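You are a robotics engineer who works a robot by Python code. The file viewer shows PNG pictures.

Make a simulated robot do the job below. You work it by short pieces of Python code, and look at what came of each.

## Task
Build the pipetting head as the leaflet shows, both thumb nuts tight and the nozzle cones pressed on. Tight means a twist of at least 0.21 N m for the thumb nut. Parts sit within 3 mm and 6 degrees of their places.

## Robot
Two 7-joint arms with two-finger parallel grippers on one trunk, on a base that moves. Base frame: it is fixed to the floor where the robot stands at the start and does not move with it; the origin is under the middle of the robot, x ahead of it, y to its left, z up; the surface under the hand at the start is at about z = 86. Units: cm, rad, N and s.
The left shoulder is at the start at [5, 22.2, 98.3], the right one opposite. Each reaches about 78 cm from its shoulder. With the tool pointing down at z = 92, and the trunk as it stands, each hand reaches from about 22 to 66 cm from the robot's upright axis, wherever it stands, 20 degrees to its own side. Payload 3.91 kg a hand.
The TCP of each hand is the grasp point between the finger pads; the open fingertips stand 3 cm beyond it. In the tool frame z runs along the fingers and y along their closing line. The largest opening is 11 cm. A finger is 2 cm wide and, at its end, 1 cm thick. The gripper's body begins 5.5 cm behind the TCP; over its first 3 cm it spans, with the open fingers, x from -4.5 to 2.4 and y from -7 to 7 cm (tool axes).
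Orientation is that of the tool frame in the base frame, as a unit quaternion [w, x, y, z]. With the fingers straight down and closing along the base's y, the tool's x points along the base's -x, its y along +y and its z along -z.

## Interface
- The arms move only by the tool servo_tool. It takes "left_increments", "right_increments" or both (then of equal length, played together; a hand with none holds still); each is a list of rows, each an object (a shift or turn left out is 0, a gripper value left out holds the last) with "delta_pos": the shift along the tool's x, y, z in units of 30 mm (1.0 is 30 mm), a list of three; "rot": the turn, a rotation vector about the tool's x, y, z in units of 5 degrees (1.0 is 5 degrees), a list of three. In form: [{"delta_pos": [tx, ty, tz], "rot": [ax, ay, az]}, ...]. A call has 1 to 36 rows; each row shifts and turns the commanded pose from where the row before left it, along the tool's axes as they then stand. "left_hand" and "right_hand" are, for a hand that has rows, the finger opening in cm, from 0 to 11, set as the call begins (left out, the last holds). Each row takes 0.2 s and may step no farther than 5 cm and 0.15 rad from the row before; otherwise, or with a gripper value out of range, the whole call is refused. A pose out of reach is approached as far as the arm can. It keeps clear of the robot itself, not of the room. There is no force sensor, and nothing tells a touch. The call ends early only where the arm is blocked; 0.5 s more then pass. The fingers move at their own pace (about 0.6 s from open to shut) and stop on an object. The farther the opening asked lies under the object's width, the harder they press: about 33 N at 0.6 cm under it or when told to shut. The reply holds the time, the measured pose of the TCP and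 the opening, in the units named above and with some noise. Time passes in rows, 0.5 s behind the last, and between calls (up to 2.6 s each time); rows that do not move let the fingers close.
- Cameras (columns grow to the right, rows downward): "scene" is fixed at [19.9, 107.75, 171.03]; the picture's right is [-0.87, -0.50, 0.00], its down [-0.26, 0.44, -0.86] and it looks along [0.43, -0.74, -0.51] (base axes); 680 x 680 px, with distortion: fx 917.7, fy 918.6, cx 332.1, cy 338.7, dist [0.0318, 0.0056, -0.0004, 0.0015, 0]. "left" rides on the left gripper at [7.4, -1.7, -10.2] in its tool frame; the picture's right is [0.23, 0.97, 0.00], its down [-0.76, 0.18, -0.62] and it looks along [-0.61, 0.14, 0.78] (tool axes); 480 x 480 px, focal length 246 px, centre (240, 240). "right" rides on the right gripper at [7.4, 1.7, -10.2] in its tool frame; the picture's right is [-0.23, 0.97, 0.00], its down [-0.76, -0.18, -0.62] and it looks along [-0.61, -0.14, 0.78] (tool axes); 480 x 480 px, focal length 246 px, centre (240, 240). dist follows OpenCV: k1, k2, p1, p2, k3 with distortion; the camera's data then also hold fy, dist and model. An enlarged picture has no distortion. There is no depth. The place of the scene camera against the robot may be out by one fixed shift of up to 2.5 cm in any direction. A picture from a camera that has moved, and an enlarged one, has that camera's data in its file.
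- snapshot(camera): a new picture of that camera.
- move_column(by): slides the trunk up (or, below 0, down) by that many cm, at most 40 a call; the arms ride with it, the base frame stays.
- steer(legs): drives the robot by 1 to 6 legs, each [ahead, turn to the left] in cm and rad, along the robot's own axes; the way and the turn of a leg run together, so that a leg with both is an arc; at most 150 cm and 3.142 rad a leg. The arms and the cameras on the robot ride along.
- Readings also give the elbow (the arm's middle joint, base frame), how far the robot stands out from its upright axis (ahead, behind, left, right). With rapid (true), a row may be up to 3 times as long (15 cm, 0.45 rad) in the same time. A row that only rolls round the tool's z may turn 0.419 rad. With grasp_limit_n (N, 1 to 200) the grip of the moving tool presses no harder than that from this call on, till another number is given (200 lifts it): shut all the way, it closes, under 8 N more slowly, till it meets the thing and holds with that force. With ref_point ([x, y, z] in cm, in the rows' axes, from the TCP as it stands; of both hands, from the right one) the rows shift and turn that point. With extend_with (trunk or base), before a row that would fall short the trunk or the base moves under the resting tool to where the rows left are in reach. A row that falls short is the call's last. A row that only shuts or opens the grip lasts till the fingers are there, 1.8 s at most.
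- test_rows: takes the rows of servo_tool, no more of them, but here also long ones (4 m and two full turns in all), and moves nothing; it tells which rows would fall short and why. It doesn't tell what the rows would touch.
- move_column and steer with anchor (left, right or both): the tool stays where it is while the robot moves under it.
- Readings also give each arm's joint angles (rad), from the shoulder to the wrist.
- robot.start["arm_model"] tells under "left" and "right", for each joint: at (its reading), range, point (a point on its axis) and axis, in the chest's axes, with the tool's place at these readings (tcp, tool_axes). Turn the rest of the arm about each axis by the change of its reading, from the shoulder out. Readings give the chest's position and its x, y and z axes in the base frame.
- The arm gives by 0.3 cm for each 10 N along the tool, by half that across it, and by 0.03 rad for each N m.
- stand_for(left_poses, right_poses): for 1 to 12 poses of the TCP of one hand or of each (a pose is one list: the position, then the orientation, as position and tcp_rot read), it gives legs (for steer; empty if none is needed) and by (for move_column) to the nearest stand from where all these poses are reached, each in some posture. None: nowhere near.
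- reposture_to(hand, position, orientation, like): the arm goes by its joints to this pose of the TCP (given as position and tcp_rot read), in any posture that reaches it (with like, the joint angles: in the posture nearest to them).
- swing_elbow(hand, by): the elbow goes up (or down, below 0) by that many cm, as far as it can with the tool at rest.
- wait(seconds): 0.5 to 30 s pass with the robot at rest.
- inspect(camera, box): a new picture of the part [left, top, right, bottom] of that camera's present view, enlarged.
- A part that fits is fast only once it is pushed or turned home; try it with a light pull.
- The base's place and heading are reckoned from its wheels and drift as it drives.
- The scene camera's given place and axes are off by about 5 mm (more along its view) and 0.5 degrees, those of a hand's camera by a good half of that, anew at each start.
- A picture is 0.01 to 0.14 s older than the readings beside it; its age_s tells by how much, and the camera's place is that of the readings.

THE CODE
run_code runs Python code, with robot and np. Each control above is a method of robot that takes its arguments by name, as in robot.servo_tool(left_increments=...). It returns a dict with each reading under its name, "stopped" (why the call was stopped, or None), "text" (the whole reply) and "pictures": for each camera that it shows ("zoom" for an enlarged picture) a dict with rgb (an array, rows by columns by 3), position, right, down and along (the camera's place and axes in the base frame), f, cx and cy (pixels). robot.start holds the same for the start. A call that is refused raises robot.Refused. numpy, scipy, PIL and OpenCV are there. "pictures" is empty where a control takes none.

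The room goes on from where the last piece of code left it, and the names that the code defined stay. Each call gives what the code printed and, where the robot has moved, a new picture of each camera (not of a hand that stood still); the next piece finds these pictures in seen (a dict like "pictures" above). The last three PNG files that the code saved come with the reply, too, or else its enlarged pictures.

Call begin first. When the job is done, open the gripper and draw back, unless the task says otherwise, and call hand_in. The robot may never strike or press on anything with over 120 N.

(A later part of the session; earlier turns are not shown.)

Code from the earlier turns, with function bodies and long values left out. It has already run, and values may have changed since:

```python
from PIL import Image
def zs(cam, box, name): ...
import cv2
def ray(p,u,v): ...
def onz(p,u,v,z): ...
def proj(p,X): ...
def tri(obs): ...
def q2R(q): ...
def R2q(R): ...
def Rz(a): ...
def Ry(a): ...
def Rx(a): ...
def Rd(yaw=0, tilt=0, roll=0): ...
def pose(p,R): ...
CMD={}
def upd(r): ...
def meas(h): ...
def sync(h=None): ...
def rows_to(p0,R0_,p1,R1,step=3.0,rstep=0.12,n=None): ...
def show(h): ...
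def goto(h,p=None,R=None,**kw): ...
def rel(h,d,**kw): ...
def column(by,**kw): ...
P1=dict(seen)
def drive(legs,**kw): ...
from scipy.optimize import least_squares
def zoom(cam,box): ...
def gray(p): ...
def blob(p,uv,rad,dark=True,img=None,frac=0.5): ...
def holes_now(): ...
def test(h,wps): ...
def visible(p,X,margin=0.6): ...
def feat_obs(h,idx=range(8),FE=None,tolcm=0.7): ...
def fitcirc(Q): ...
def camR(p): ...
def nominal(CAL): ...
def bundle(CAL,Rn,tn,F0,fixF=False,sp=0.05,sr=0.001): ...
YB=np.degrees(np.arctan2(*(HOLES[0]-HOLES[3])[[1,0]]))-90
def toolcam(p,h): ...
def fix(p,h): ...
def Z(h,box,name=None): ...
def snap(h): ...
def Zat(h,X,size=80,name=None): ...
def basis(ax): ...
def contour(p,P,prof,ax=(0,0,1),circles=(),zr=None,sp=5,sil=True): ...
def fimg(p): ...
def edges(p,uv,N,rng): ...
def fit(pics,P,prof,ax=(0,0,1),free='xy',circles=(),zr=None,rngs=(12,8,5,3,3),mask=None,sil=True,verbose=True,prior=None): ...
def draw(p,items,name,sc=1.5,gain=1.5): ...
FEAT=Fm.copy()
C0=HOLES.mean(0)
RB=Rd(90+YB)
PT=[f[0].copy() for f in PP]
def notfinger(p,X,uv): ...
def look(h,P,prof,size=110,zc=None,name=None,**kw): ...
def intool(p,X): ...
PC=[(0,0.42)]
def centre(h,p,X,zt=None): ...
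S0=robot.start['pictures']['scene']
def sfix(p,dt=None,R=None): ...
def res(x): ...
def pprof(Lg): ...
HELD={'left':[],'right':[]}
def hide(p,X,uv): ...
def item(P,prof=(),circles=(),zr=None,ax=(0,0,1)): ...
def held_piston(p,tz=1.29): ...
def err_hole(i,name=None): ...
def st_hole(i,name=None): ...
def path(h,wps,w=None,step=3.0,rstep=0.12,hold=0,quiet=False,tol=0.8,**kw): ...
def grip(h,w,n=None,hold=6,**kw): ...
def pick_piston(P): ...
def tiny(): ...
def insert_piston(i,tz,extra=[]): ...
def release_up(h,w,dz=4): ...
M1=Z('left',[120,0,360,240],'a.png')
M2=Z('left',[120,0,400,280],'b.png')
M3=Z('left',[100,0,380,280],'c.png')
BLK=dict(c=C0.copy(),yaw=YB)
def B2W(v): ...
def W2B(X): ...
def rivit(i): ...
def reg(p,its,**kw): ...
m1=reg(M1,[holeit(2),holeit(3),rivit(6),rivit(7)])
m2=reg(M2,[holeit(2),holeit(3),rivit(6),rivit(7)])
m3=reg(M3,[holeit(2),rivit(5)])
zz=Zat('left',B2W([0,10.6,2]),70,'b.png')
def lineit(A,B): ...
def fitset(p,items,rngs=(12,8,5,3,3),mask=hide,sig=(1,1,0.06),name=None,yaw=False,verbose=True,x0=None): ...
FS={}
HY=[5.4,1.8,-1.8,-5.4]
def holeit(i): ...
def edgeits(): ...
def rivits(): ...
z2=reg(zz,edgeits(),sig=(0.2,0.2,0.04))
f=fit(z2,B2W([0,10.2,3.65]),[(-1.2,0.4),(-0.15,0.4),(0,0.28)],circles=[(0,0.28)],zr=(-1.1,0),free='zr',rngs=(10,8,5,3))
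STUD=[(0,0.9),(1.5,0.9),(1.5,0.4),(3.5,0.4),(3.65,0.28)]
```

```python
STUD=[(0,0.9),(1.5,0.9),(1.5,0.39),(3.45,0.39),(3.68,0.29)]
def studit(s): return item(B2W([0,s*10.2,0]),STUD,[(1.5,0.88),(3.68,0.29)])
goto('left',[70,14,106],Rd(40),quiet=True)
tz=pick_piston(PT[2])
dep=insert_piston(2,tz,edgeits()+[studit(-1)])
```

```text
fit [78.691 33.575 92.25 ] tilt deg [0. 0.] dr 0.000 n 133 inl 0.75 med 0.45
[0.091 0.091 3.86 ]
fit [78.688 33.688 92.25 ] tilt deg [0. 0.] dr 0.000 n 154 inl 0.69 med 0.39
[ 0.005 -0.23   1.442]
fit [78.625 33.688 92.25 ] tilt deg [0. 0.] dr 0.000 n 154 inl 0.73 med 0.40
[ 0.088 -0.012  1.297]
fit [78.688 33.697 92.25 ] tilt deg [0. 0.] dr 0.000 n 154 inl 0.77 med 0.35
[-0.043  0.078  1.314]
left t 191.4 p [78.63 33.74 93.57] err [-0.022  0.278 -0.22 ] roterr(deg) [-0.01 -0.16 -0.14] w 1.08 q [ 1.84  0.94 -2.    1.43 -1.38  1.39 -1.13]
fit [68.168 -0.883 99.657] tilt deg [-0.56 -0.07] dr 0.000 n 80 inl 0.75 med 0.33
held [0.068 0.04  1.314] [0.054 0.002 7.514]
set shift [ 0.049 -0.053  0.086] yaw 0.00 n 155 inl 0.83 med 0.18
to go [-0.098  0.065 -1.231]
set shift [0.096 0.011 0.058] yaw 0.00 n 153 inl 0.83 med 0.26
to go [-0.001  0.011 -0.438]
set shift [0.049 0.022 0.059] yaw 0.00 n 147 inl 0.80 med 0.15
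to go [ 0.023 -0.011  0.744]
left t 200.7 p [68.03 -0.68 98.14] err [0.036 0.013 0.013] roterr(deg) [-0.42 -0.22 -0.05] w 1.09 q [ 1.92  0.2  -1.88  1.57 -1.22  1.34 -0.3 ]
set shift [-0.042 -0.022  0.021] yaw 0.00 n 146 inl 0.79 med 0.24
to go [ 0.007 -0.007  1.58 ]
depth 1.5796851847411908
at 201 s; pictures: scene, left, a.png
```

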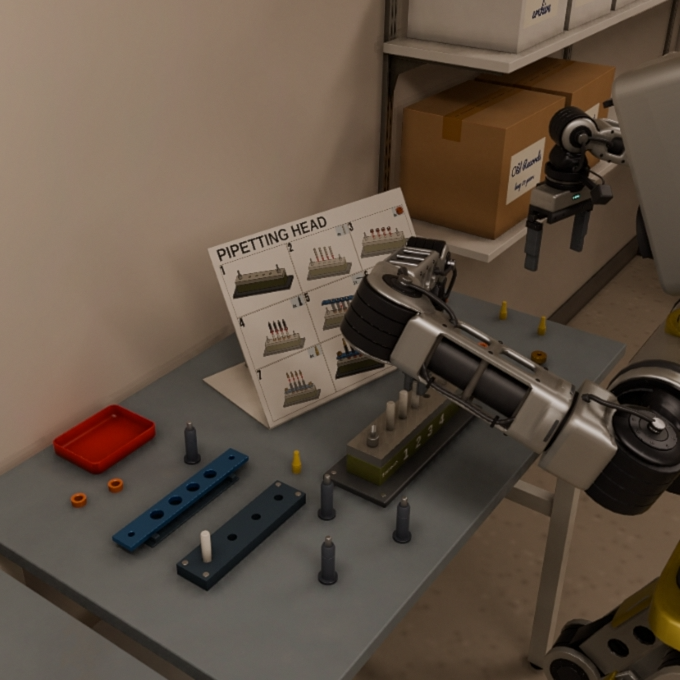

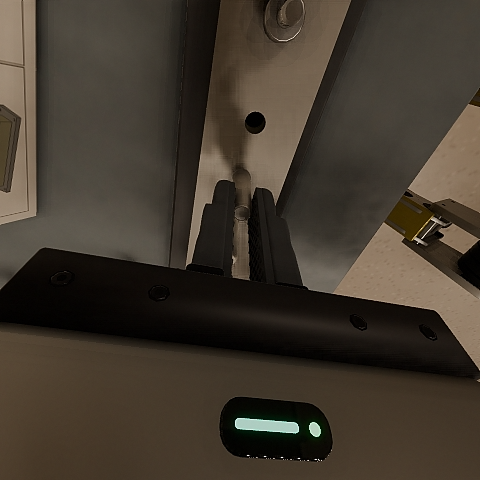

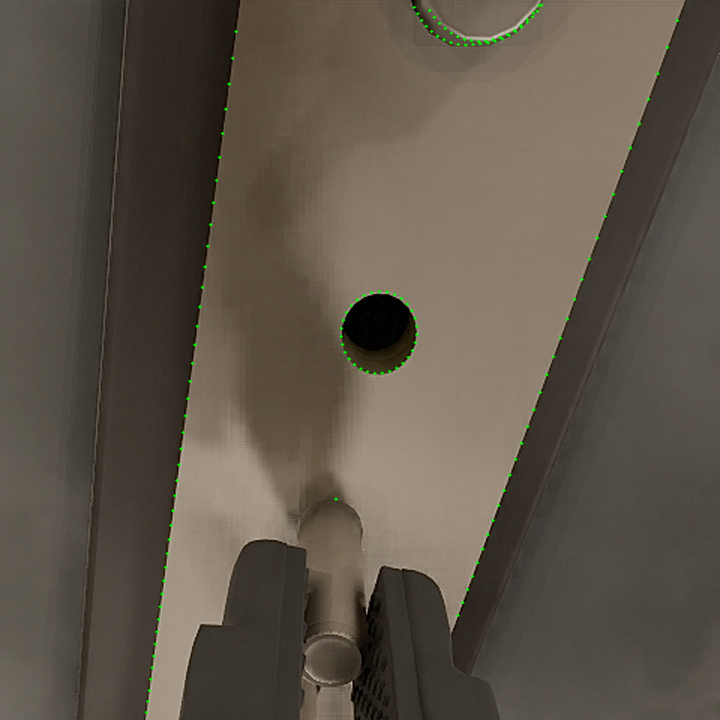

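```python
rel('left',[0,0,-0.3],hold=2)
release_up('left',3.2)
tz=pick_piston(PT[3])
dep=insert_piston(3,tz,edgeits()+[studit(-1)]+rivits())
rel('left',[0,0,-0.2],hold=2)
```

```text
left t 201.4 p [68.02 -0.68 98.13] err [0.026 0.013 0.303] roterr(deg) [-0.34 -0.31 -0.05] w 1.09 q [ 1.92  0.2  -1.88  1.57 -1.22  1.34 -0.3 ]
fit [79.146 38.59  92.25 ] tilt deg [0. 0.] dr 0.000 n 134 inl 0.84 med 0.36
[0.129 0.159 3.951]
fit [79.194 38.549 92.25 ] tilt deg [0. 0.] dr 0.000 n 155 inl 0.74 med 0.50
[-0.079  0.072  1.168]
fit [79.144 38.498 92.25 ] tilt deg [0. 0.] dr 0.000 n 156 inl 0.74 med 0.42
[-0.061 -0.067  1.1  ]
fit [79.106 38.593 92.25 ] tilt deg [0. 0.] dr 0.000 n 155 inl 0.75 med 0.41
[-0.033  0.024  1.134]
left t 213.7 p [79.01 38.62 93.47] err [ 0.019 -0.007 -0.229] roterr(deg) [-0.16  0.01  0.03] w 1.1 q [ 1.83  1.   -2.    1.34 -1.38  1.4  -1.28]
fit [67.874 -4.394 99.517] tilt deg [-0.55  0.21] dr 0.000 n 78 inl 0.78 med 0.41
held [0.029 0.044 1.135] [ 0.024 -0.027  7.334]
set shift [0.088 0.079 0.056] yaw 0.00 n 221 inl 0.75 med 0.30
to go [-0.132  0.159 -1.116]
set shift [0.073 0.069 0.015] yaw -0.00 n 229 inl 0.72 med 0.30
to go [ 0.006 -0.057 -0.338]
set shift [-0.039  0.035  0.074] yaw -0.00 n 226 inl 0.69 med 0.39
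to go [0.02  0.015 0.496]
left t 223.9 p [67.73 -4.36 98.05] err [ 0.136 -0.161  0.128] roterr(deg) [-0.32  0.02 -0.14] w 1.07 q [ 1.93  0.08 -1.9   1.46 -1.18  1.32 -0.29]
set shift [ 0.025 -0.037  0.117] yaw -0.00 n 233 inl 0.67 med 0.43
to go [0.011 0.02  1.555]
depth 1.555265444100708
left t 224.6 p [67.71 -4.34 98.05] err [ 0.116 -0.141  0.328] roterr(deg) [-0.41 -0.06  0.03] w 1.07 q [ 1.93  0.08 -1.9   1.47 -1.18  1.32 -0.29]
at 225 s; pictures: scene, left, a.png
```

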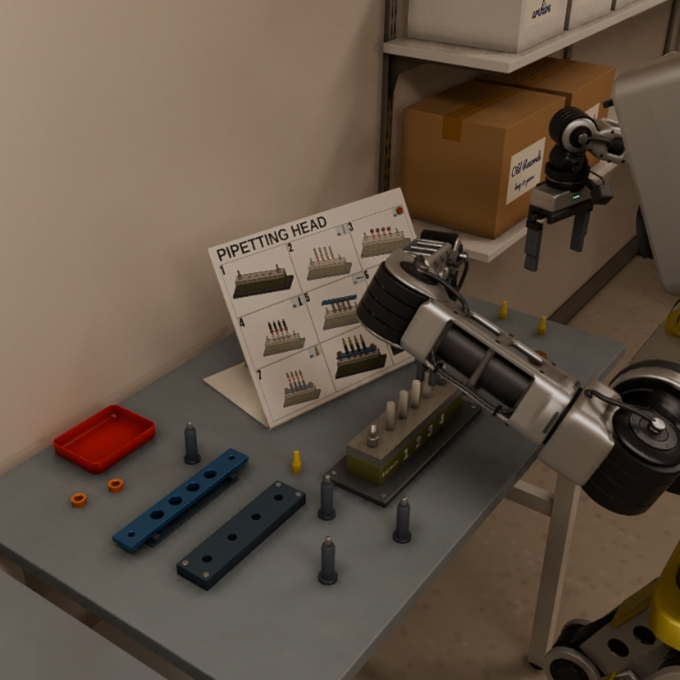

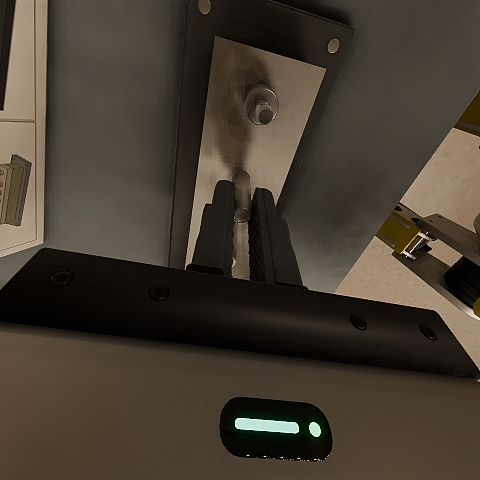

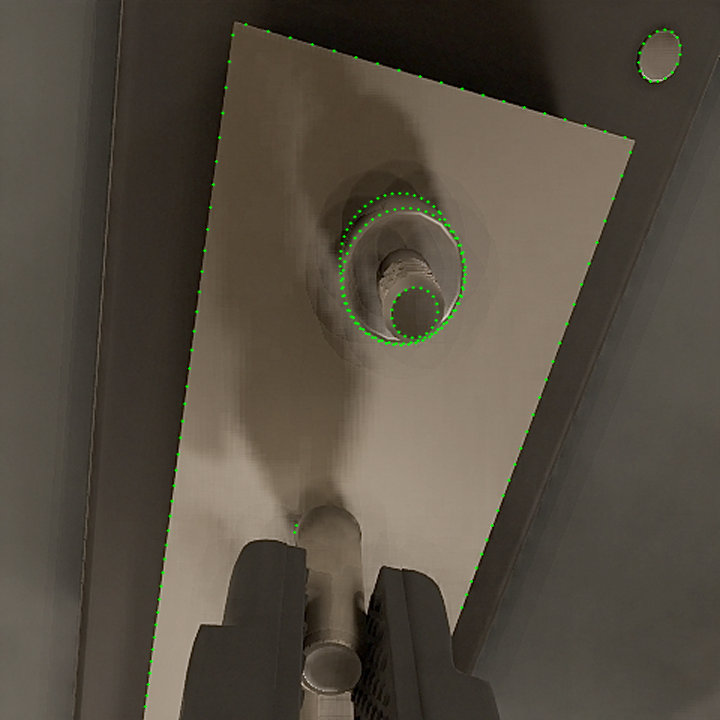

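```python
release_up('left',3.2)
path('left',[([67.6,-4,106],None),([76,30,108],Rd(30))],w=8)
goto('right',[66,-34,98],Rd(YB,0),w=6,hold=2)
G1=Zat('right',[68.7,-32,86.5],80,'a.png')
G1s=snap('right')
goto('right',[69,-30,98],Rd(-90+YB,0),w=6,hold=2)
G2=Zat('right',[68.7,-32,86.5],80,'b.png')
G2s=snap('right')
SS=sfix(Z('scene',[340,340,480,480],'c.png'))
```

```text
left t 230.4 p [ 76.32  29.94 107.89] err [ 0.32 -0.06 -0.11] roterr(deg) [-0.5   0.1   0.02] w 8.02 q [ 2.03  0.91 -1.8   1.47 -1.3   1.73 -1.96]
right t 232.0 p [ 66.18 -34.06  97.73] err [ 0.18 -0.06 -0.27] roterr(deg) [0.02 0.34 0.13] w 6.0 q [ 1.9   1.11 -1.89  1.72 -1.43  1.53 -2.56]
right t 235.3 p [ 69.03 -29.93  97.92] err [ 0.03  0.07 -0.08] roterr(deg) [-0.16  0.01  0.03] w 6.0 q [ 1.93  0.95 -1.94  1.65 -1.37  1.48 -0.91]
at 235 s; pictures: scene, right, left, a.png, b.png, c.png
```

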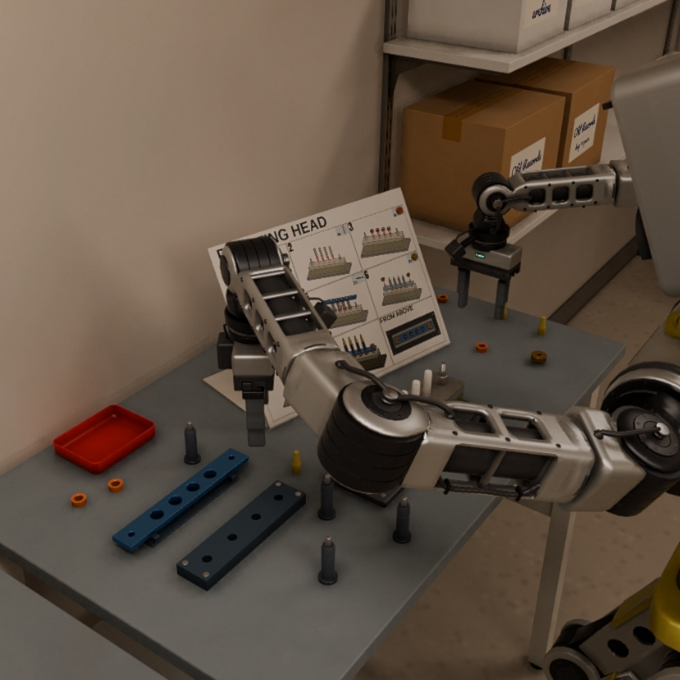

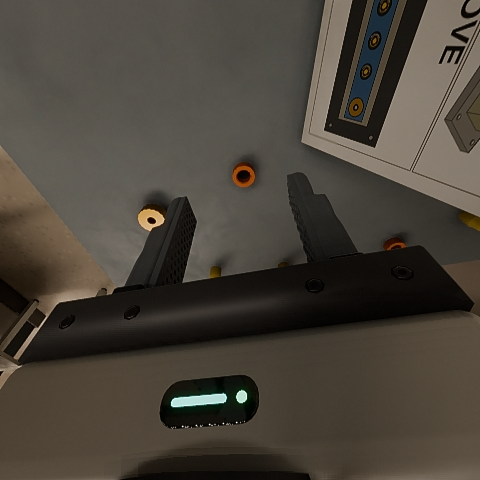

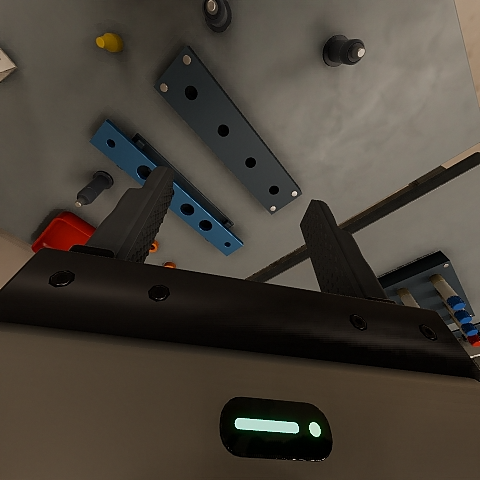

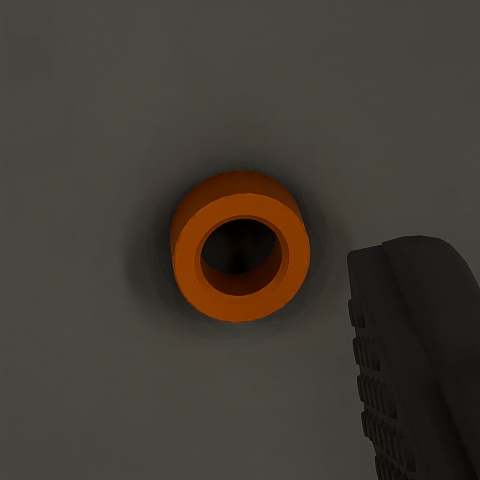

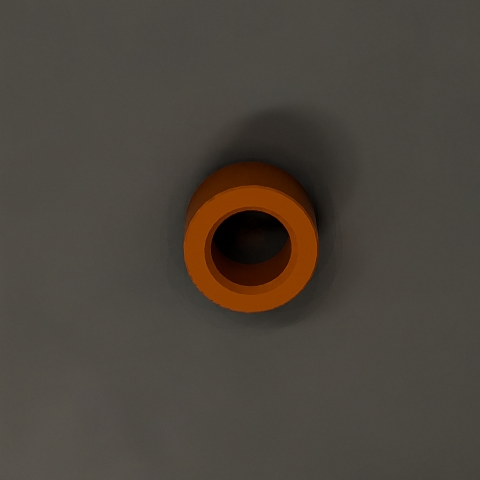

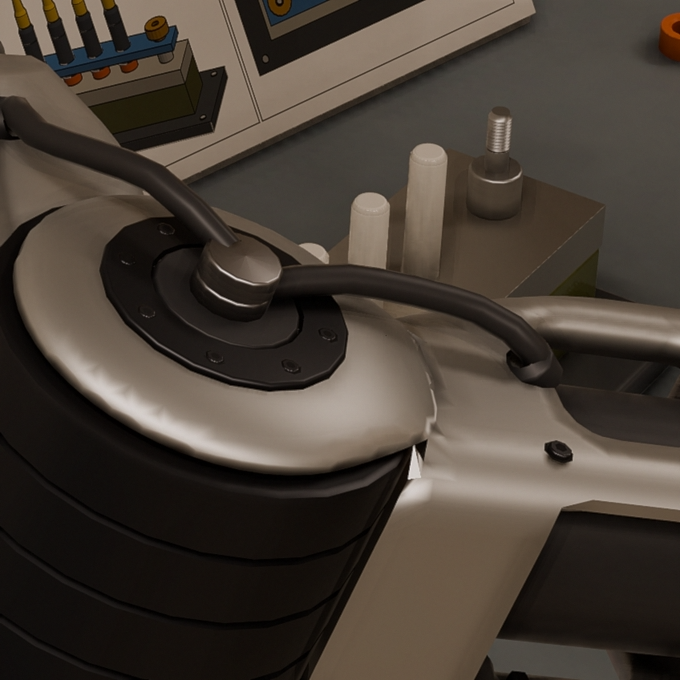

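```python
X,e=tri([(G1,241,257),(G2,251,249)]);print(X,e)
f=fit([G1,G2],X,[],circles=[(0,1.07)],free='xyzr',rngs=(8,5,3));RT=f[0];ro=1.07+f[2]
for g in (G1,G2):
    f1=fit(g,RT,[],circles=[(0,ro)],free='xy',rngs=(8,5,3))
    for hh in (0.9,1.1):
        f2=fit(g,f1[0]-[0,0,hh],[(0,ro),(0.3,ro)],zr=(0,0),free='z',rngs=(8,5,3))
    f2=fit(g,f1[0]-[0,0,0.12],[],circles=[(0,0.64)],free='zr',rngs=(5,3,3))
    f2=fit(g,f1[0],[],circles=[(0,0.76)],free='r',rngs=(3,3))
RING=[(-1.0,ro),(0,ro)];RC=[(0,ro),(-0.12,0.64)]
Image.fromarray(np.hstack([draw(g,[(RT,RING,(0,0,1),RC)],None,sc=2)[250:750,250:750] for g in (G1,G2)])).save('a.png')
```

```text
[ 68.842 -32.055  86.744] [0.009016707114562865, 0.009016707114565085]
fit [ 68.848 -32.053  86.819] tilt deg [0. 0.] dr -0.071 n 177 inl 0.95 med 0.22
fit [ 68.871 -32.087  86.819] tilt deg [0. 0.] dr 0.000 n 83 inl 0.49 med 1.04
fit [ 68.871 -32.087  85.713] tilt deg [0. 0.] dr 0.000 n 39 inl 0.64 med 0.63
fit [ 68.871 -32.087  85.713] tilt deg [0. 0.] dr 0.000 n 39 inl 0.64 med 0.63
fit [ 68.871 -32.087  86.703] tilt deg [0. 0.] dr -0.046 n 54 inl 0.31 med 1.53
fit [ 68.871 -32.087  86.819] tilt deg [0. 0.] dr -0.026 n 53 inl 0.51 med 0.99
fit [ 68.845 -32.011  86.819] tilt deg [0. 0.] dr 0.000 n 83 inl 0.36 med 1.83
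fit [ 68.845 -32.011  85.88 ] tilt deg [0. 0.] dr 0.000 n 38 inl 0.68 med 0.52
fit [ 68.845 -32.011  85.88 ] tilt deg [0. 0.] dr 0.000 n 38 inl 0.68 med 0.52
fit [ 68.845 -32.011  86.853] tilt deg [0. 0.] dr -0.063 n 54 inl 0.63 med 0.81
fit [ 68.845 -32.011  86.819] tilt deg [0. 0.] dr -0.077 n 62 inl 0.58 med 0.80
at 235 s; pictures: a.png
```

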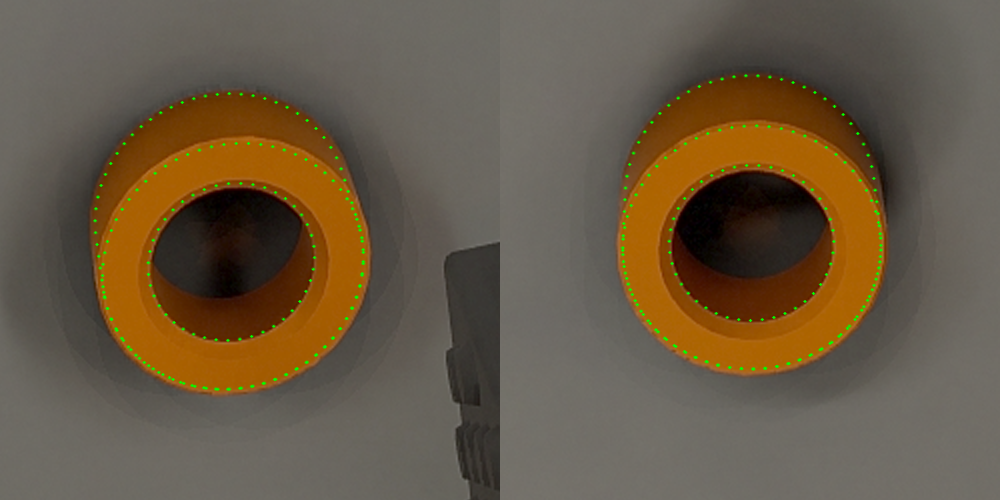

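```python
_fit=fit
def fit(pics,P,prof,ax=(0,0,1),free='xy',circles=(),rngs=(12,8,5,3,3),verbose=True,**kw):
    if 'r' not in free: return _fit(pics,P,prof,ax,free,circles,rngs=rngs,verbose=verbose,**kw)
    dr=0
    for k,rg in enumerate(rngs):
        P,ax,d=_fit(pics,P,[(z,r+dr) for z,r in prof],ax,free,[(z,r+dr) for z,r in circles],rngs=(rg,),verbose=verbose and k==len(rngs)-1,**kw);dr+=d
    if verbose and 'r' in free: print('   total dr %.3f'%dr)
    return P,ax,dr
f=fit([G1,G2],X,[],circles=[(0,1.04)],free='xyzr',rngs=(8,5,3));RT=f[0];ro=1.04+f[2]
for g in (G1,G2):
    f1=fit(g,RT,[],circles=[(0,ro)],free='xy',rngs=(8,5,3))
    f2=fit(g,f1[0]-[0,0,1.0],[(0,ro),(0.3,ro)],zr=(0,0),free='z',rngs=(8,5,3))
    f2=fit(g,f1[0]-[0,0,0.12],[],circles=[(0,0.64)],free='zr',rngs=(5,3,3))
    f2=fit(g,f1[0],[],circles=[(0,0.76)],free='r',rngs=(3,3))
RING=[(-1.0,ro),(0,ro)];RC=[(0,ro),(-0.12,0.64)]
Image.fromarray(np.hstack([draw(g,[(RT,RING,(0,0,1),RC)],None,sc=2)[250:750,250:750] for g in (G1,G2)])).save('a.png')
```

```text
fit [ 68.848 -32.052  86.821] tilt deg [0. 0.] dr 0.000 n 173 inl 0.94 med 0.25
   total dr 0.006
fit [ 68.845 -32.048  86.821] tilt deg [0. 0.] dr 0.000 n 87 inl 0.95 med 0.15
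fit [ 68.845 -32.048  85.9  ] tilt deg [0. 0.] dr 0.000 n 40 inl 1.00 med 0.10
fit [ 68.845 -32.048  86.762] tilt deg [0. 0.] dr 0.000 n 53 inl 1.00 med 0.07
   total dr -0.015
fit [ 68.845 -32.048  86.821] tilt deg [0. 0.] dr 0.000 n 56 inl 0.98 med 0.55
   total dr -0.037
fit [ 68.851 -32.056  86.821] tilt deg [0. 0.] dr 0.000 n 86 inl 0.93 med 0.18
fit [ 68.851 -32.056  85.903] tilt deg [0. 0.] dr 0.000 n 40 inl 0.97 med 0.13
fit [ 68.851 -32.056  86.761] tilt deg [0. 0.] dr 0.000 n 52 inl 1.00 med 0.08
   total dr -0.017
fit [ 68.851 -32.056  86.821] tilt deg [0. 0.] dr 0.001 n 59 inl 0.88 med 0.66
   total dr -0.036
at 235 s; pictures: a.png
```

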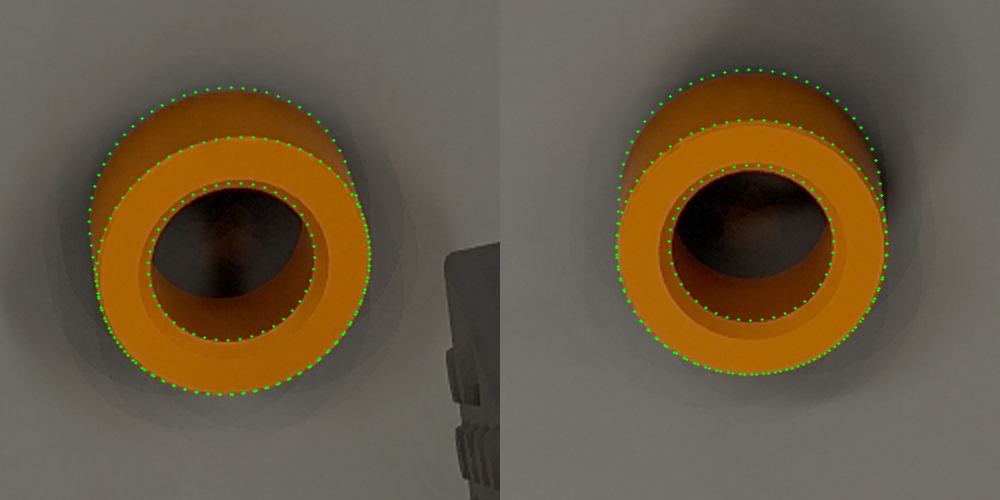

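```python
S1=sfix(S0);Rr=P1['right']
print('leaflet bottom R',onz(G2s,302,142,85.95),onz(S1,450,342,85.95),'bottom L',onz(S1,271,428,85.95),'back L',onz(S1,204,381,85.95))
X,e=tri([(S1,400,188),(Rr,201,270)]);print('top R',X,e)
TZ=85.95
RING=[(-0.93,1.046),(0,1.046)];RC=[(0,1.046),(-0.06,0.625)]
R3=np.array([68.85,-32.05,TZ+0.93])
RP=Rd(YB-20)
path('right',[([68.5,-32,97],Rd(-60)),(R3+[0,0,4.5],RP)],w=4.2,hold=3)
p,f=look('right',R3,RING,circles=RC,name='a.png');print(intool(p,f[0]))
```

```text
leaflet bottom R [ 74.626 -30.975  85.95 ] [ 75.054 -31.651  85.95 ] bottom L [89.118  8.044 85.95 ] back L [106.783   2.201  85.95 ]
top R [ 88.765 -36.001 112.105] [0.11662085750529834, 0.116620857505295]
right t 238.2 p [ 69.09 -32.13  91.39] err [ 0.24 -0.08  0.01] roterr(deg) [ 0.25  0.06 -0.01] w 4.21 q [ 1.76  0.99 -1.92  1.62 -1.47  1.37 -2.19]
fit [ 68.841 -32.006  86.88 ] tilt deg [0. 0.] dr 0.000 n 232 inl 0.99 med 0.12
[ 0.347 -0.012  4.445]
at 238 s; pictures: scene, right, a.png
```

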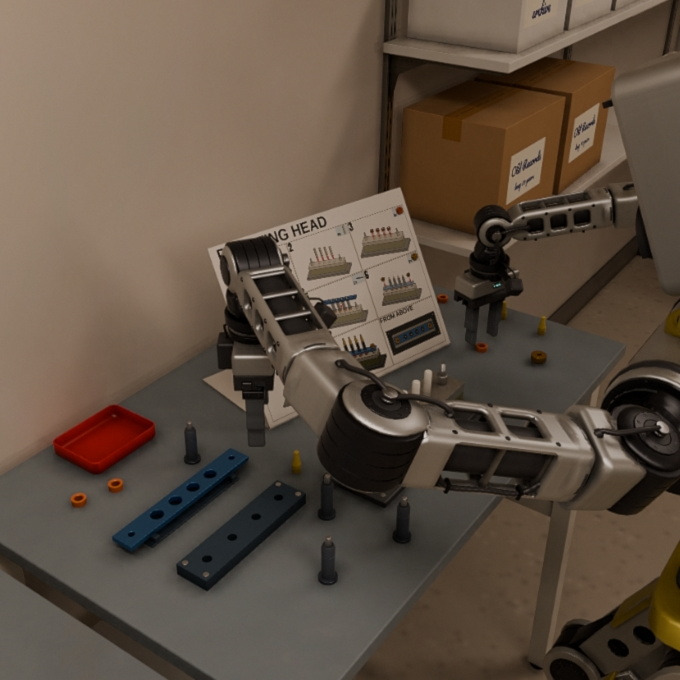

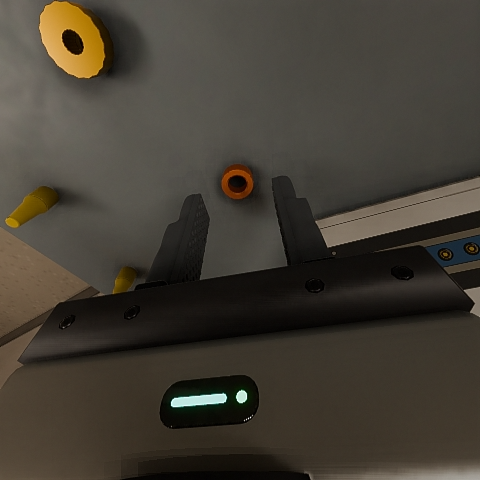

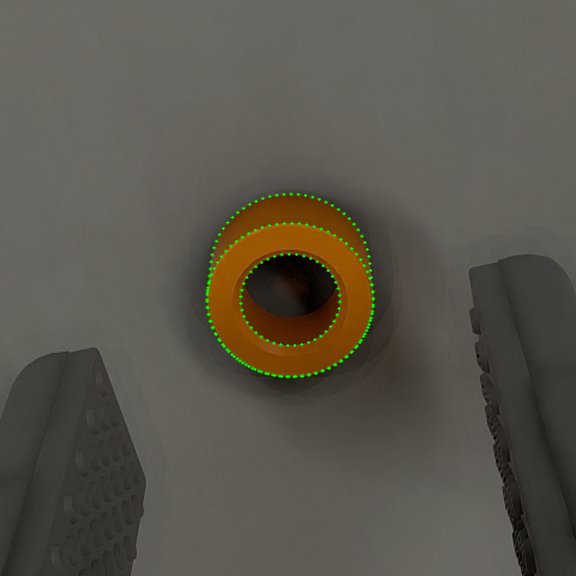

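```python
def servo_pick(h,p,f,prof,circles,zt,tolxy=0.07,tolz=0.08,zr=None,size=110,name='a.png',free='xy'):
    t,d=centre(h,p,f[0],zt)
    assert np.linalg.norm(t[:2])<1.0
    path(h,[(CMD[h][0]+[d[0],d[1],0],None),(CMD[h][0]+d+[0,0,0.3],None,1.2)],hold=3,quiet=True)
    for k in range(5):
        p,f=look(h,f[0],prof,circles=circles,zr=zr,size=size,name=name,verbose=False,free=free)
        t,d=centre(h,p,f[0],zt);print('in tool',t)
        if np.linalg.norm(t[:2])<tolxy and abs(t[2]-zt)<tolz or k==4: break
        rel(h,d*0.85,hold=3,quiet=True)
    return p,f,t
p,f,t=servo_pick('right',p,f,RING,RC,2.2)
grip('right',0,12)
rel('right',[0,0,3],step=1.5,hold=2)
def held_fit(h,t,prof,circles,free='xyz',zr=None,name=None,size=110):
    s=snap(h);P=s['pt']+s['Rt']@np.array(t)
    p,f=look(h,P,prof,circles=circles,free=free,zr=zr,name=name,size=size,rngs=(10,6,4,3,3),ax=-s['Rt'][:,2])
    return intool(p,f[0]),p['Rt'].T@(f[1]/np.linalg.norm(f[1]))
print(held_fit('right',t,RING,RC,'xyz',name='b.png'))
print(held_fit('right',t,RING,RC,'xy'))
print(held_fit('right',t,RING,RC,'xyzab'))
```

```text
in tool [-0.138 -0.018  2.511]
in tool [-0.054  0.044  2.306]
in tool [ 0.015 -0.043  2.181]
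right t 244.5 p [ 68.7  -31.88  89.08] err [ 0.013  0.073 -0.001] roterr(deg) [ 0.25  0.06 -0.01] w 1.94 q [ 1.71  0.98 -1.93  1.62 -1.5   1.32 -2.17]
right t 245.4 p [ 68.77 -32.03  91.98] err [ 0.083 -0.077 -0.101] roterr(deg) [ 0.25  0.06 -0.01] w 1.94 q [ 1.75  1.   -1.91  1.63 -1.48  1.38 -2.18]
fit [ 68.789 -32.     89.766] tilt deg [-0.03 -0.14] dr 0.000 n 177 inl 0.98 med 0.22
(array([-0.014,  0.012,  2.239]), array([ 0.,  0., -1.]))
fit [ 68.762 -31.977  89.825] tilt deg [-0.03 -0.14] dr 0.000 n 178 inl 0.97 med 0.35
(array([0.02 , 0.022, 2.181]), array([ 0.,  0., -1.]))
fit [ 68.798 -32.016  89.773] tilt deg [ 1.19 -1.88] dr 0.000 n 180 inl 0.82 med 0.25
(array([-0.03 ,  0.001,  2.232]), array([-0.032, -0.018, -0.999]))
at 245 s; pictures: scene, right, a.png, b.png
```

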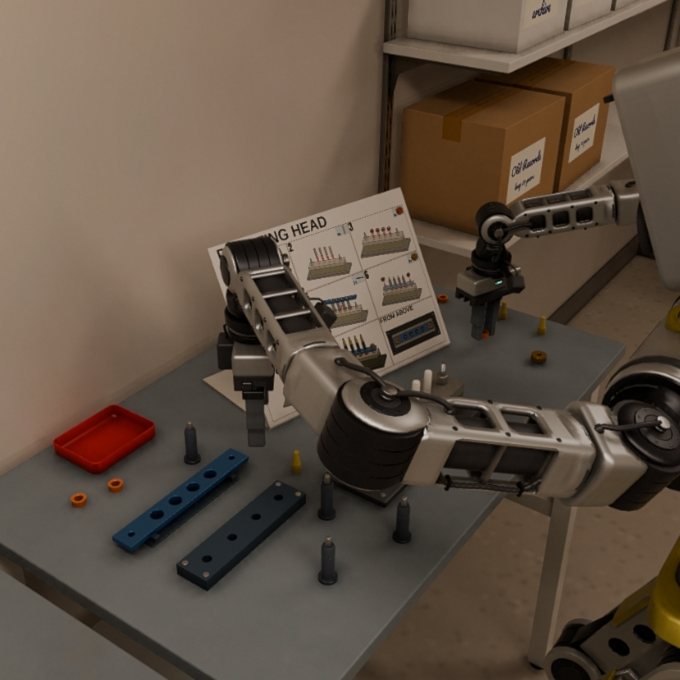

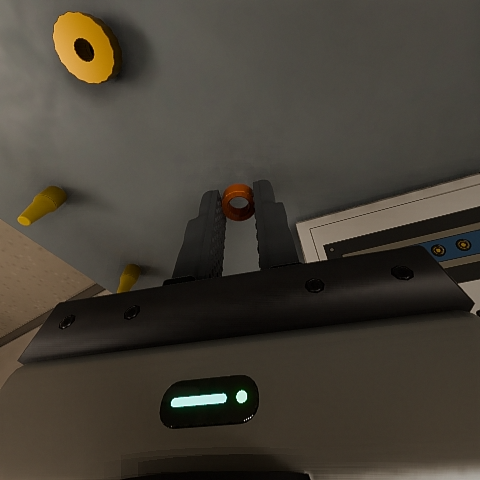

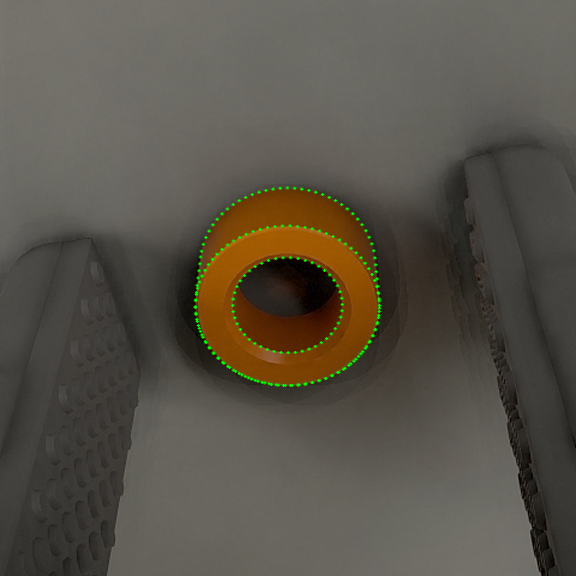

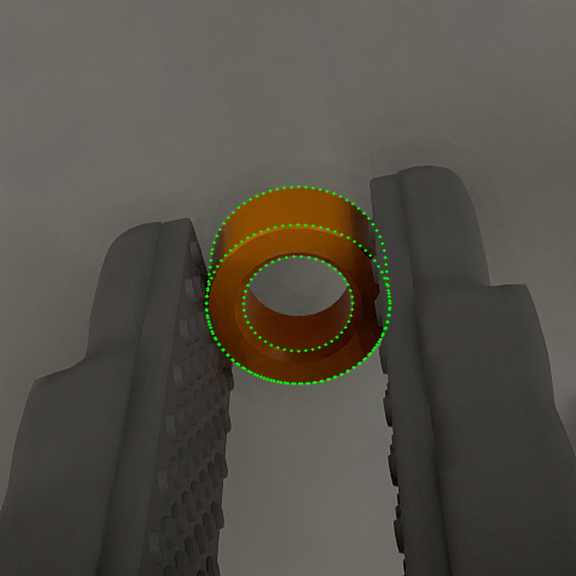

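```python
RBR=Rd(-90+YB)
rt=np.array([0,0.015,2.21]);rb=rt+[0,0,0.93]
HELD['right']=[((-1.1,-1.1,2.15),(1.1,1.1,3.2))]
PS=[(-4.55,0.597),(-0.25,0.597),(-0.04,0.5),(0,0.42)]
PTOP=[np.array([0,y,4.62]) for y in HY];PAX=[np.array([0,0,1.]) for y in HY]
def pistit(i): return item(B2W(PTOP[i]),PS,PC,zr=(-3.4,0),ax=Rz(BLK['yaw'])@PAX[i])
def blockits(): return edgeits()+rivits()+[studit(1),studit(-1)]
path('right',[([68.7,-32,104],None),([67,-18,105],RBR),(B2W([0,-3.4,4.62+3.14+4]),RBR)],hold=3)
p=Z('right',[120,0,360,240])
q=reg(p,blockits(),name='a.png')
for i in (1,2,3):
    f=fit(q,B2W(PTOP[i]),PS,circles=PC,zr=(-4.3,0),free='xyab',mask=hide,rngs=(8,5,3,3));print(i,W2B(f[0])-PTOP[i],W2B(f[0]-4.6*f[1])-[0,HY[i],0])
_=draw(q,[(B2W(PTOP[i]),PS,(0,0,1),PC) for i in range(1,4)],'b.png',sc=2)
```

```text
right t 250.3 p [ 68.21  -2.31 103.99] err [0.293 0.039 0.094] roterr(deg) [0.09 0.08 0.03] w 1.94 q [ 1.98  0.27 -1.79  1.57 -1.18  1.47 -0.34]
set shift [0.044 0.04  0.026] yaw 0.00 n 134 inl 0.90 med 0.16
fit [68.531  2.863 96.756] tilt deg [1.75 1.62] dr 0.000 n 56 inl 0.64 med 0.59
1 [0.078 0.047 0.   ] [-0.048 -0.097  0.02 ]
fit [68.089 -0.721 96.756] tilt deg [0.32 0.64] dr 0.000 n 53 inl 0.75 med 0.13
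2 [0.004 0.037 0.   ] [-0.016 -0.017  0.02 ]
fit [67.925 -3.402 96.756] tilt deg [-21.09  -9.51] dr 0.000 n 20 inl 0.65 med 0.24
3 [0.115 0.953 0.   ] [1.721 1.886 0.02 ]
at 250 s; pictures: scene, right, a.png, b.png
```

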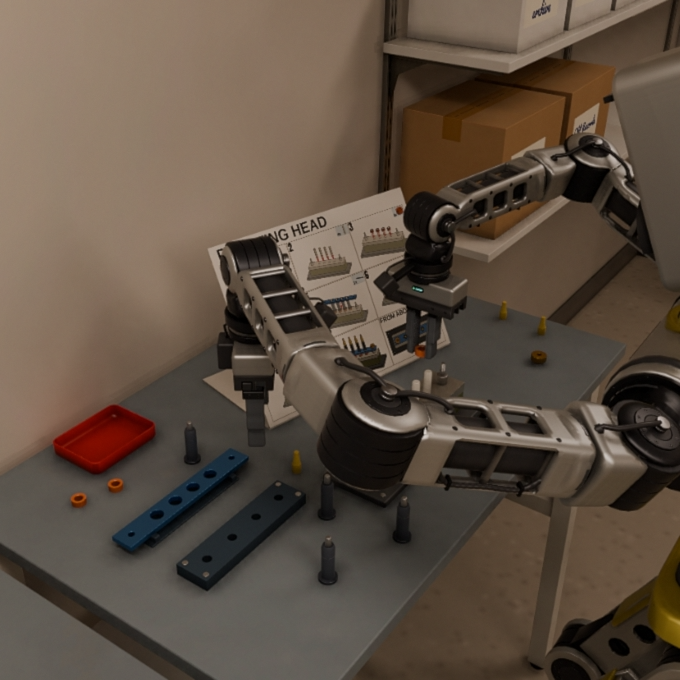

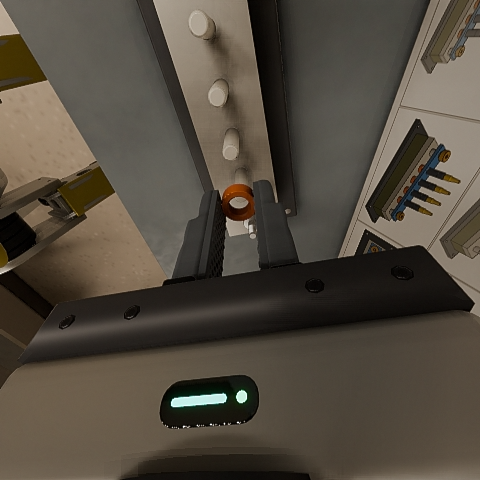

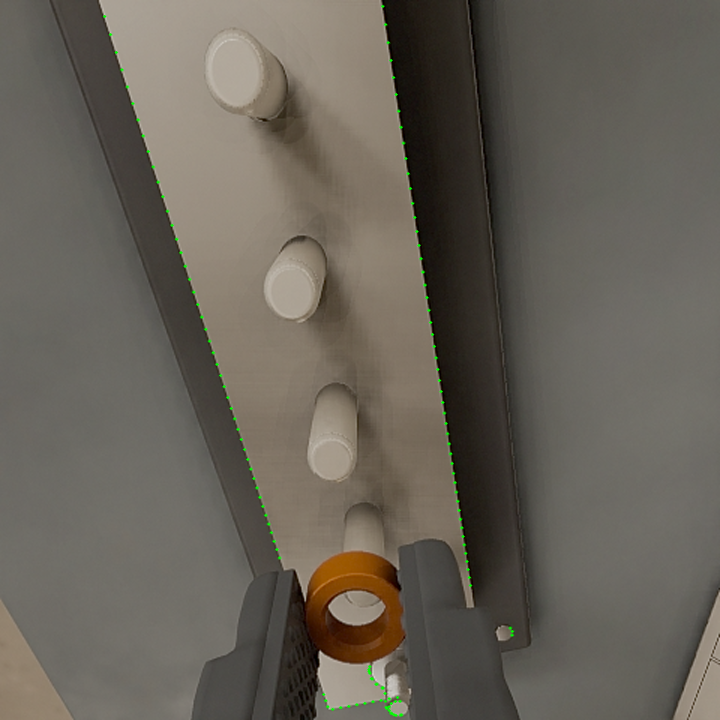

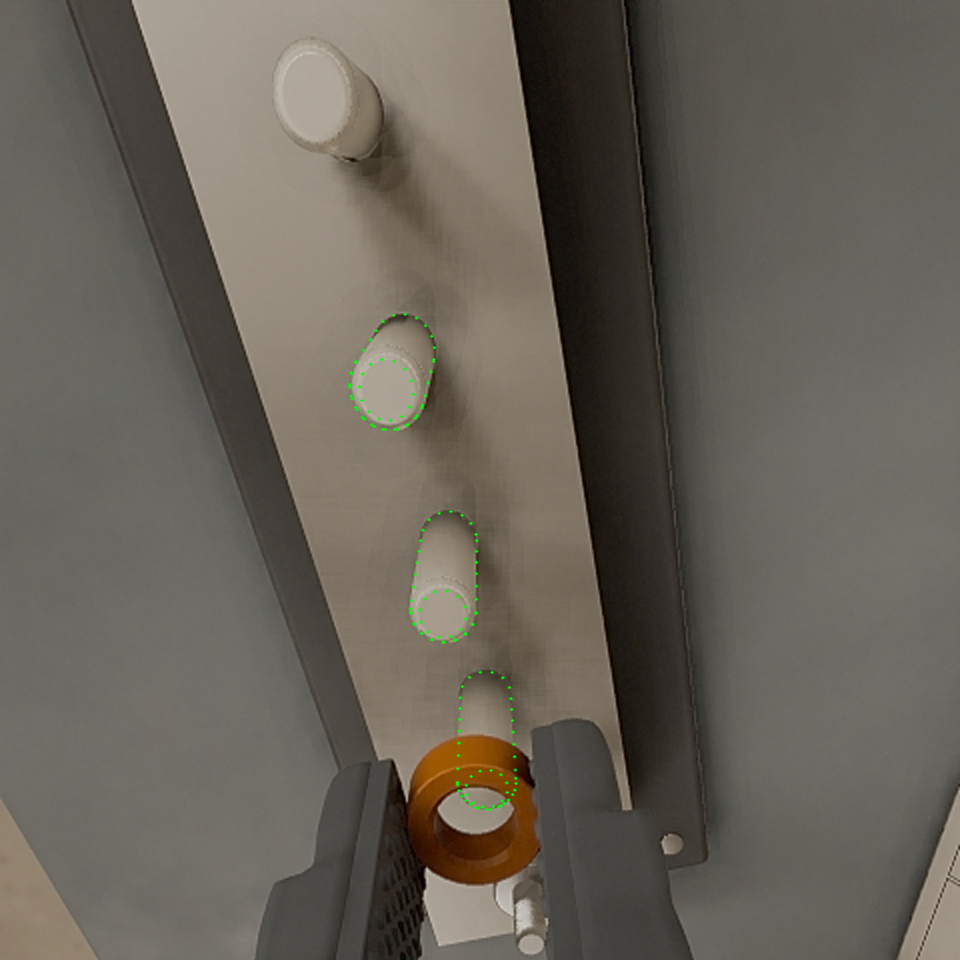

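```python
def meas_piston(i,q,name=None):
    f=fit(q,B2W(PTOP[i]),PS,circles=PC,zr=(-1.5,0),free='xy',mask=hide,rngs=(8,5,3,3));d=W2B(f[0])-[0,HY[i],4.62];print('piston',i,d)
    if name: draw(q,[(f[0],PS,(0,0,1),PC)],name)
    return d
goto('right',B2W([0,-8.0,4.62+3.14+1.8]),hold=3)
p=Z('right',[140,20,340,220]);q=reg(p,blockits()+[pistit(2),pistit(1)]);d=meas_piston(3,q,'a.png');meas_piston(2,q)
goto('right',B2W([0,-5.4,4.62+3.14+1.2]),hold=3)
p=Z('right',[140,20,340,220]);sh=fitset(p,blockits()+[pistit(3),pistit(2),pistit(1)],name='b.png');print(intool(p,B2W(PTOP[3])+sh))
```

```text
right t 251.4 p [ 67.38  -6.49 101.65] err [-0.067  0.435 -0.046] roterr(deg) [0.   0.   0.03] w 1.94 q [ 1.95  0.42 -1.83  1.7  -1.24  1.44 -0.36]
set shift [0.042 0.092 0.016] yaw -0.00 n 170 inl 0.84 med 0.20
fit [67.708 -4.286 96.756] tilt deg [0. 0.] dr 0.000 n 59 inl 0.78 med 0.30
piston 3 [-0.011  0.051  0.   ]
fit [68.122 -0.716 96.756] tilt deg [0. 0.] dr 0.000 n 70 inl 0.50 med 0.99
piston 2 [0.037 0.045 0.   ]
right t 252.3 p [ 67.82  -4.05 100.86] err [ 0.107  0.288 -0.236] roterr(deg) [-0.08  0.09  0.03] w 1.94 q [ 1.93  0.34 -1.82  1.65 -1.24  1.42 -0.32]
set shift [ 0.057  0.007 -0.017] yaw -0.00 n 246 inl 0.72 med 0.52
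[-0.21  -0.022  4.145]
at 252 s; pictures: scene, right, a.png, b.png
```

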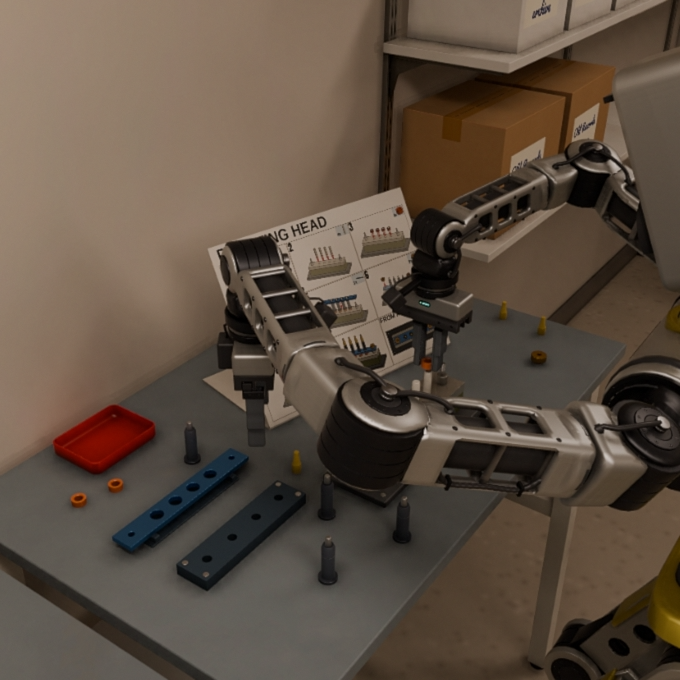

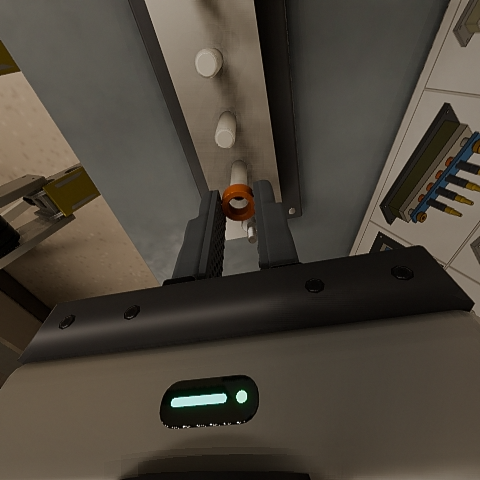

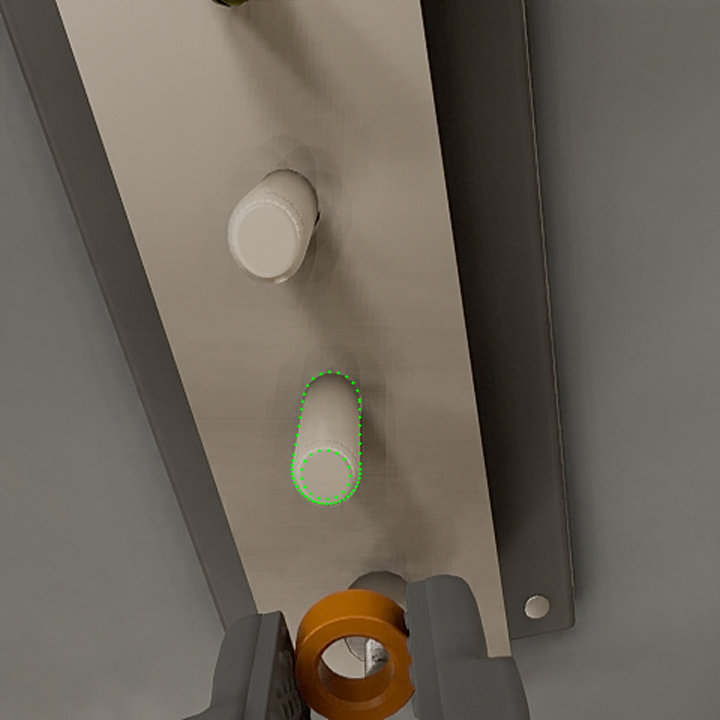

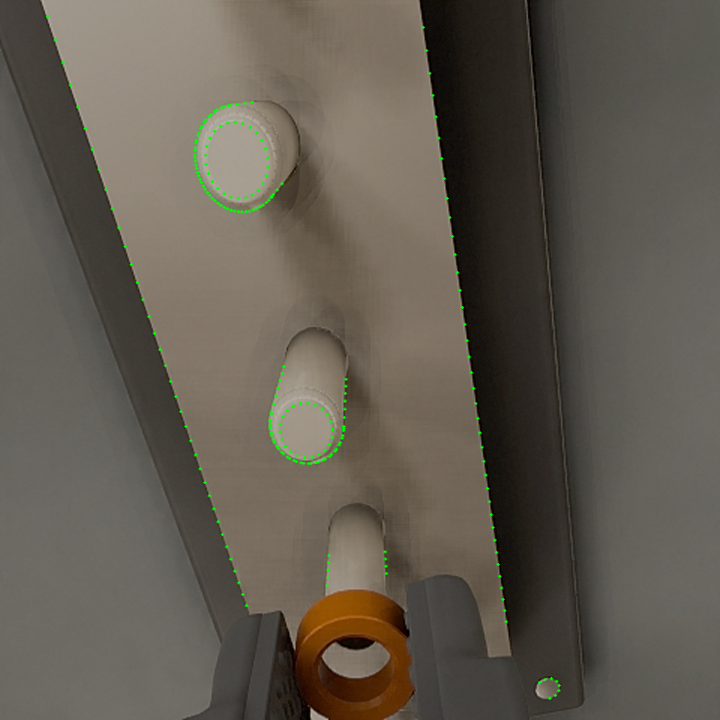

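```python
goto('left',[52,52,108],Rd(30))
def rimit(i): return item(B2W([0,HY[i],0]),[(0.01,0.597),(4.6,0.597)],[(0,0.636)],zr=(0,0))
BOX={'left':[150,30,350,230],'right':[140,20,340,220]}
def to_go(h,held,tgt,its,name=None,verbose=False):
    p=Z(h,BOX[h]);sh=fitset(p,its(),name=name,verbose=verbose);ht=intool(p,B2W(tgt)+sh);d=p['Rt']@(ht-held)
    print('to go',d,'sh',sh,'n %d inl %.2f'%(FS['n'],FS['inl']));return d
def align(h,held,tgt,its,gap=0.3,tol=0.055,name='a.png',n=6):
    for k in range(n):
        d=to_go(h,held,tgt,its,name)
        assert np.linalg.norm(d[:2])<0.8
        if np.linalg.norm(d[:2])<tol and abs(d[2]+gap)<0.15 or k==n-1: break
        g=1.0 if np.linalg.norm(d[:2])>0.15 else 0.8
        rel(h,[g*d[0],g*d[1],d[2]+gap],step=0.7,hold=3,quiet=True)
    return d
its=lambda: blockits()+[pistit(k) for k in range(4)]+[rimit(k) for k in range(4)]
d=align('right',rb,PTOP[3]+[0,0.02,0],its)
Z('scene',[385,330,465,410],'b.png');
```

```text
left t 255.5 p [ 52.08  51.91 107.91] err [ 0.08 -0.09 -0.09] roterr(deg) [-0.36  0.02 -0.2 ] w 8.02 q [ 1.53  1.96 -1.08  1.98 -1.36  1.97 -2.45]
to go [-0.072 -0.235 -1.002] sh [0.132 0.083 0.089] n 288 inl 0.67
to go [-0.043  0.061 -0.365] sh [ 0.085  0.066 -0.027] n 300 inl 0.66
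to go [-0.049  0.047 -0.38 ] sh [ 0.083  0.07  -0.028] n 298 inl 0.66
to go [-0.047  0.046 -0.376] sh [ 0.084  0.069 -0.028] n 299 inl 0.68
to go [ 0.11  -0.027 -0.243] sh [0.026 0.114 0.008] n 296 inl 0.68
to go [-0.018  0.015 -0.225] sh [ 0.058  0.074 -0.045] n 296 inl 0.68
at 260 s; pictures: scene, right, left, a.png, b.png
```

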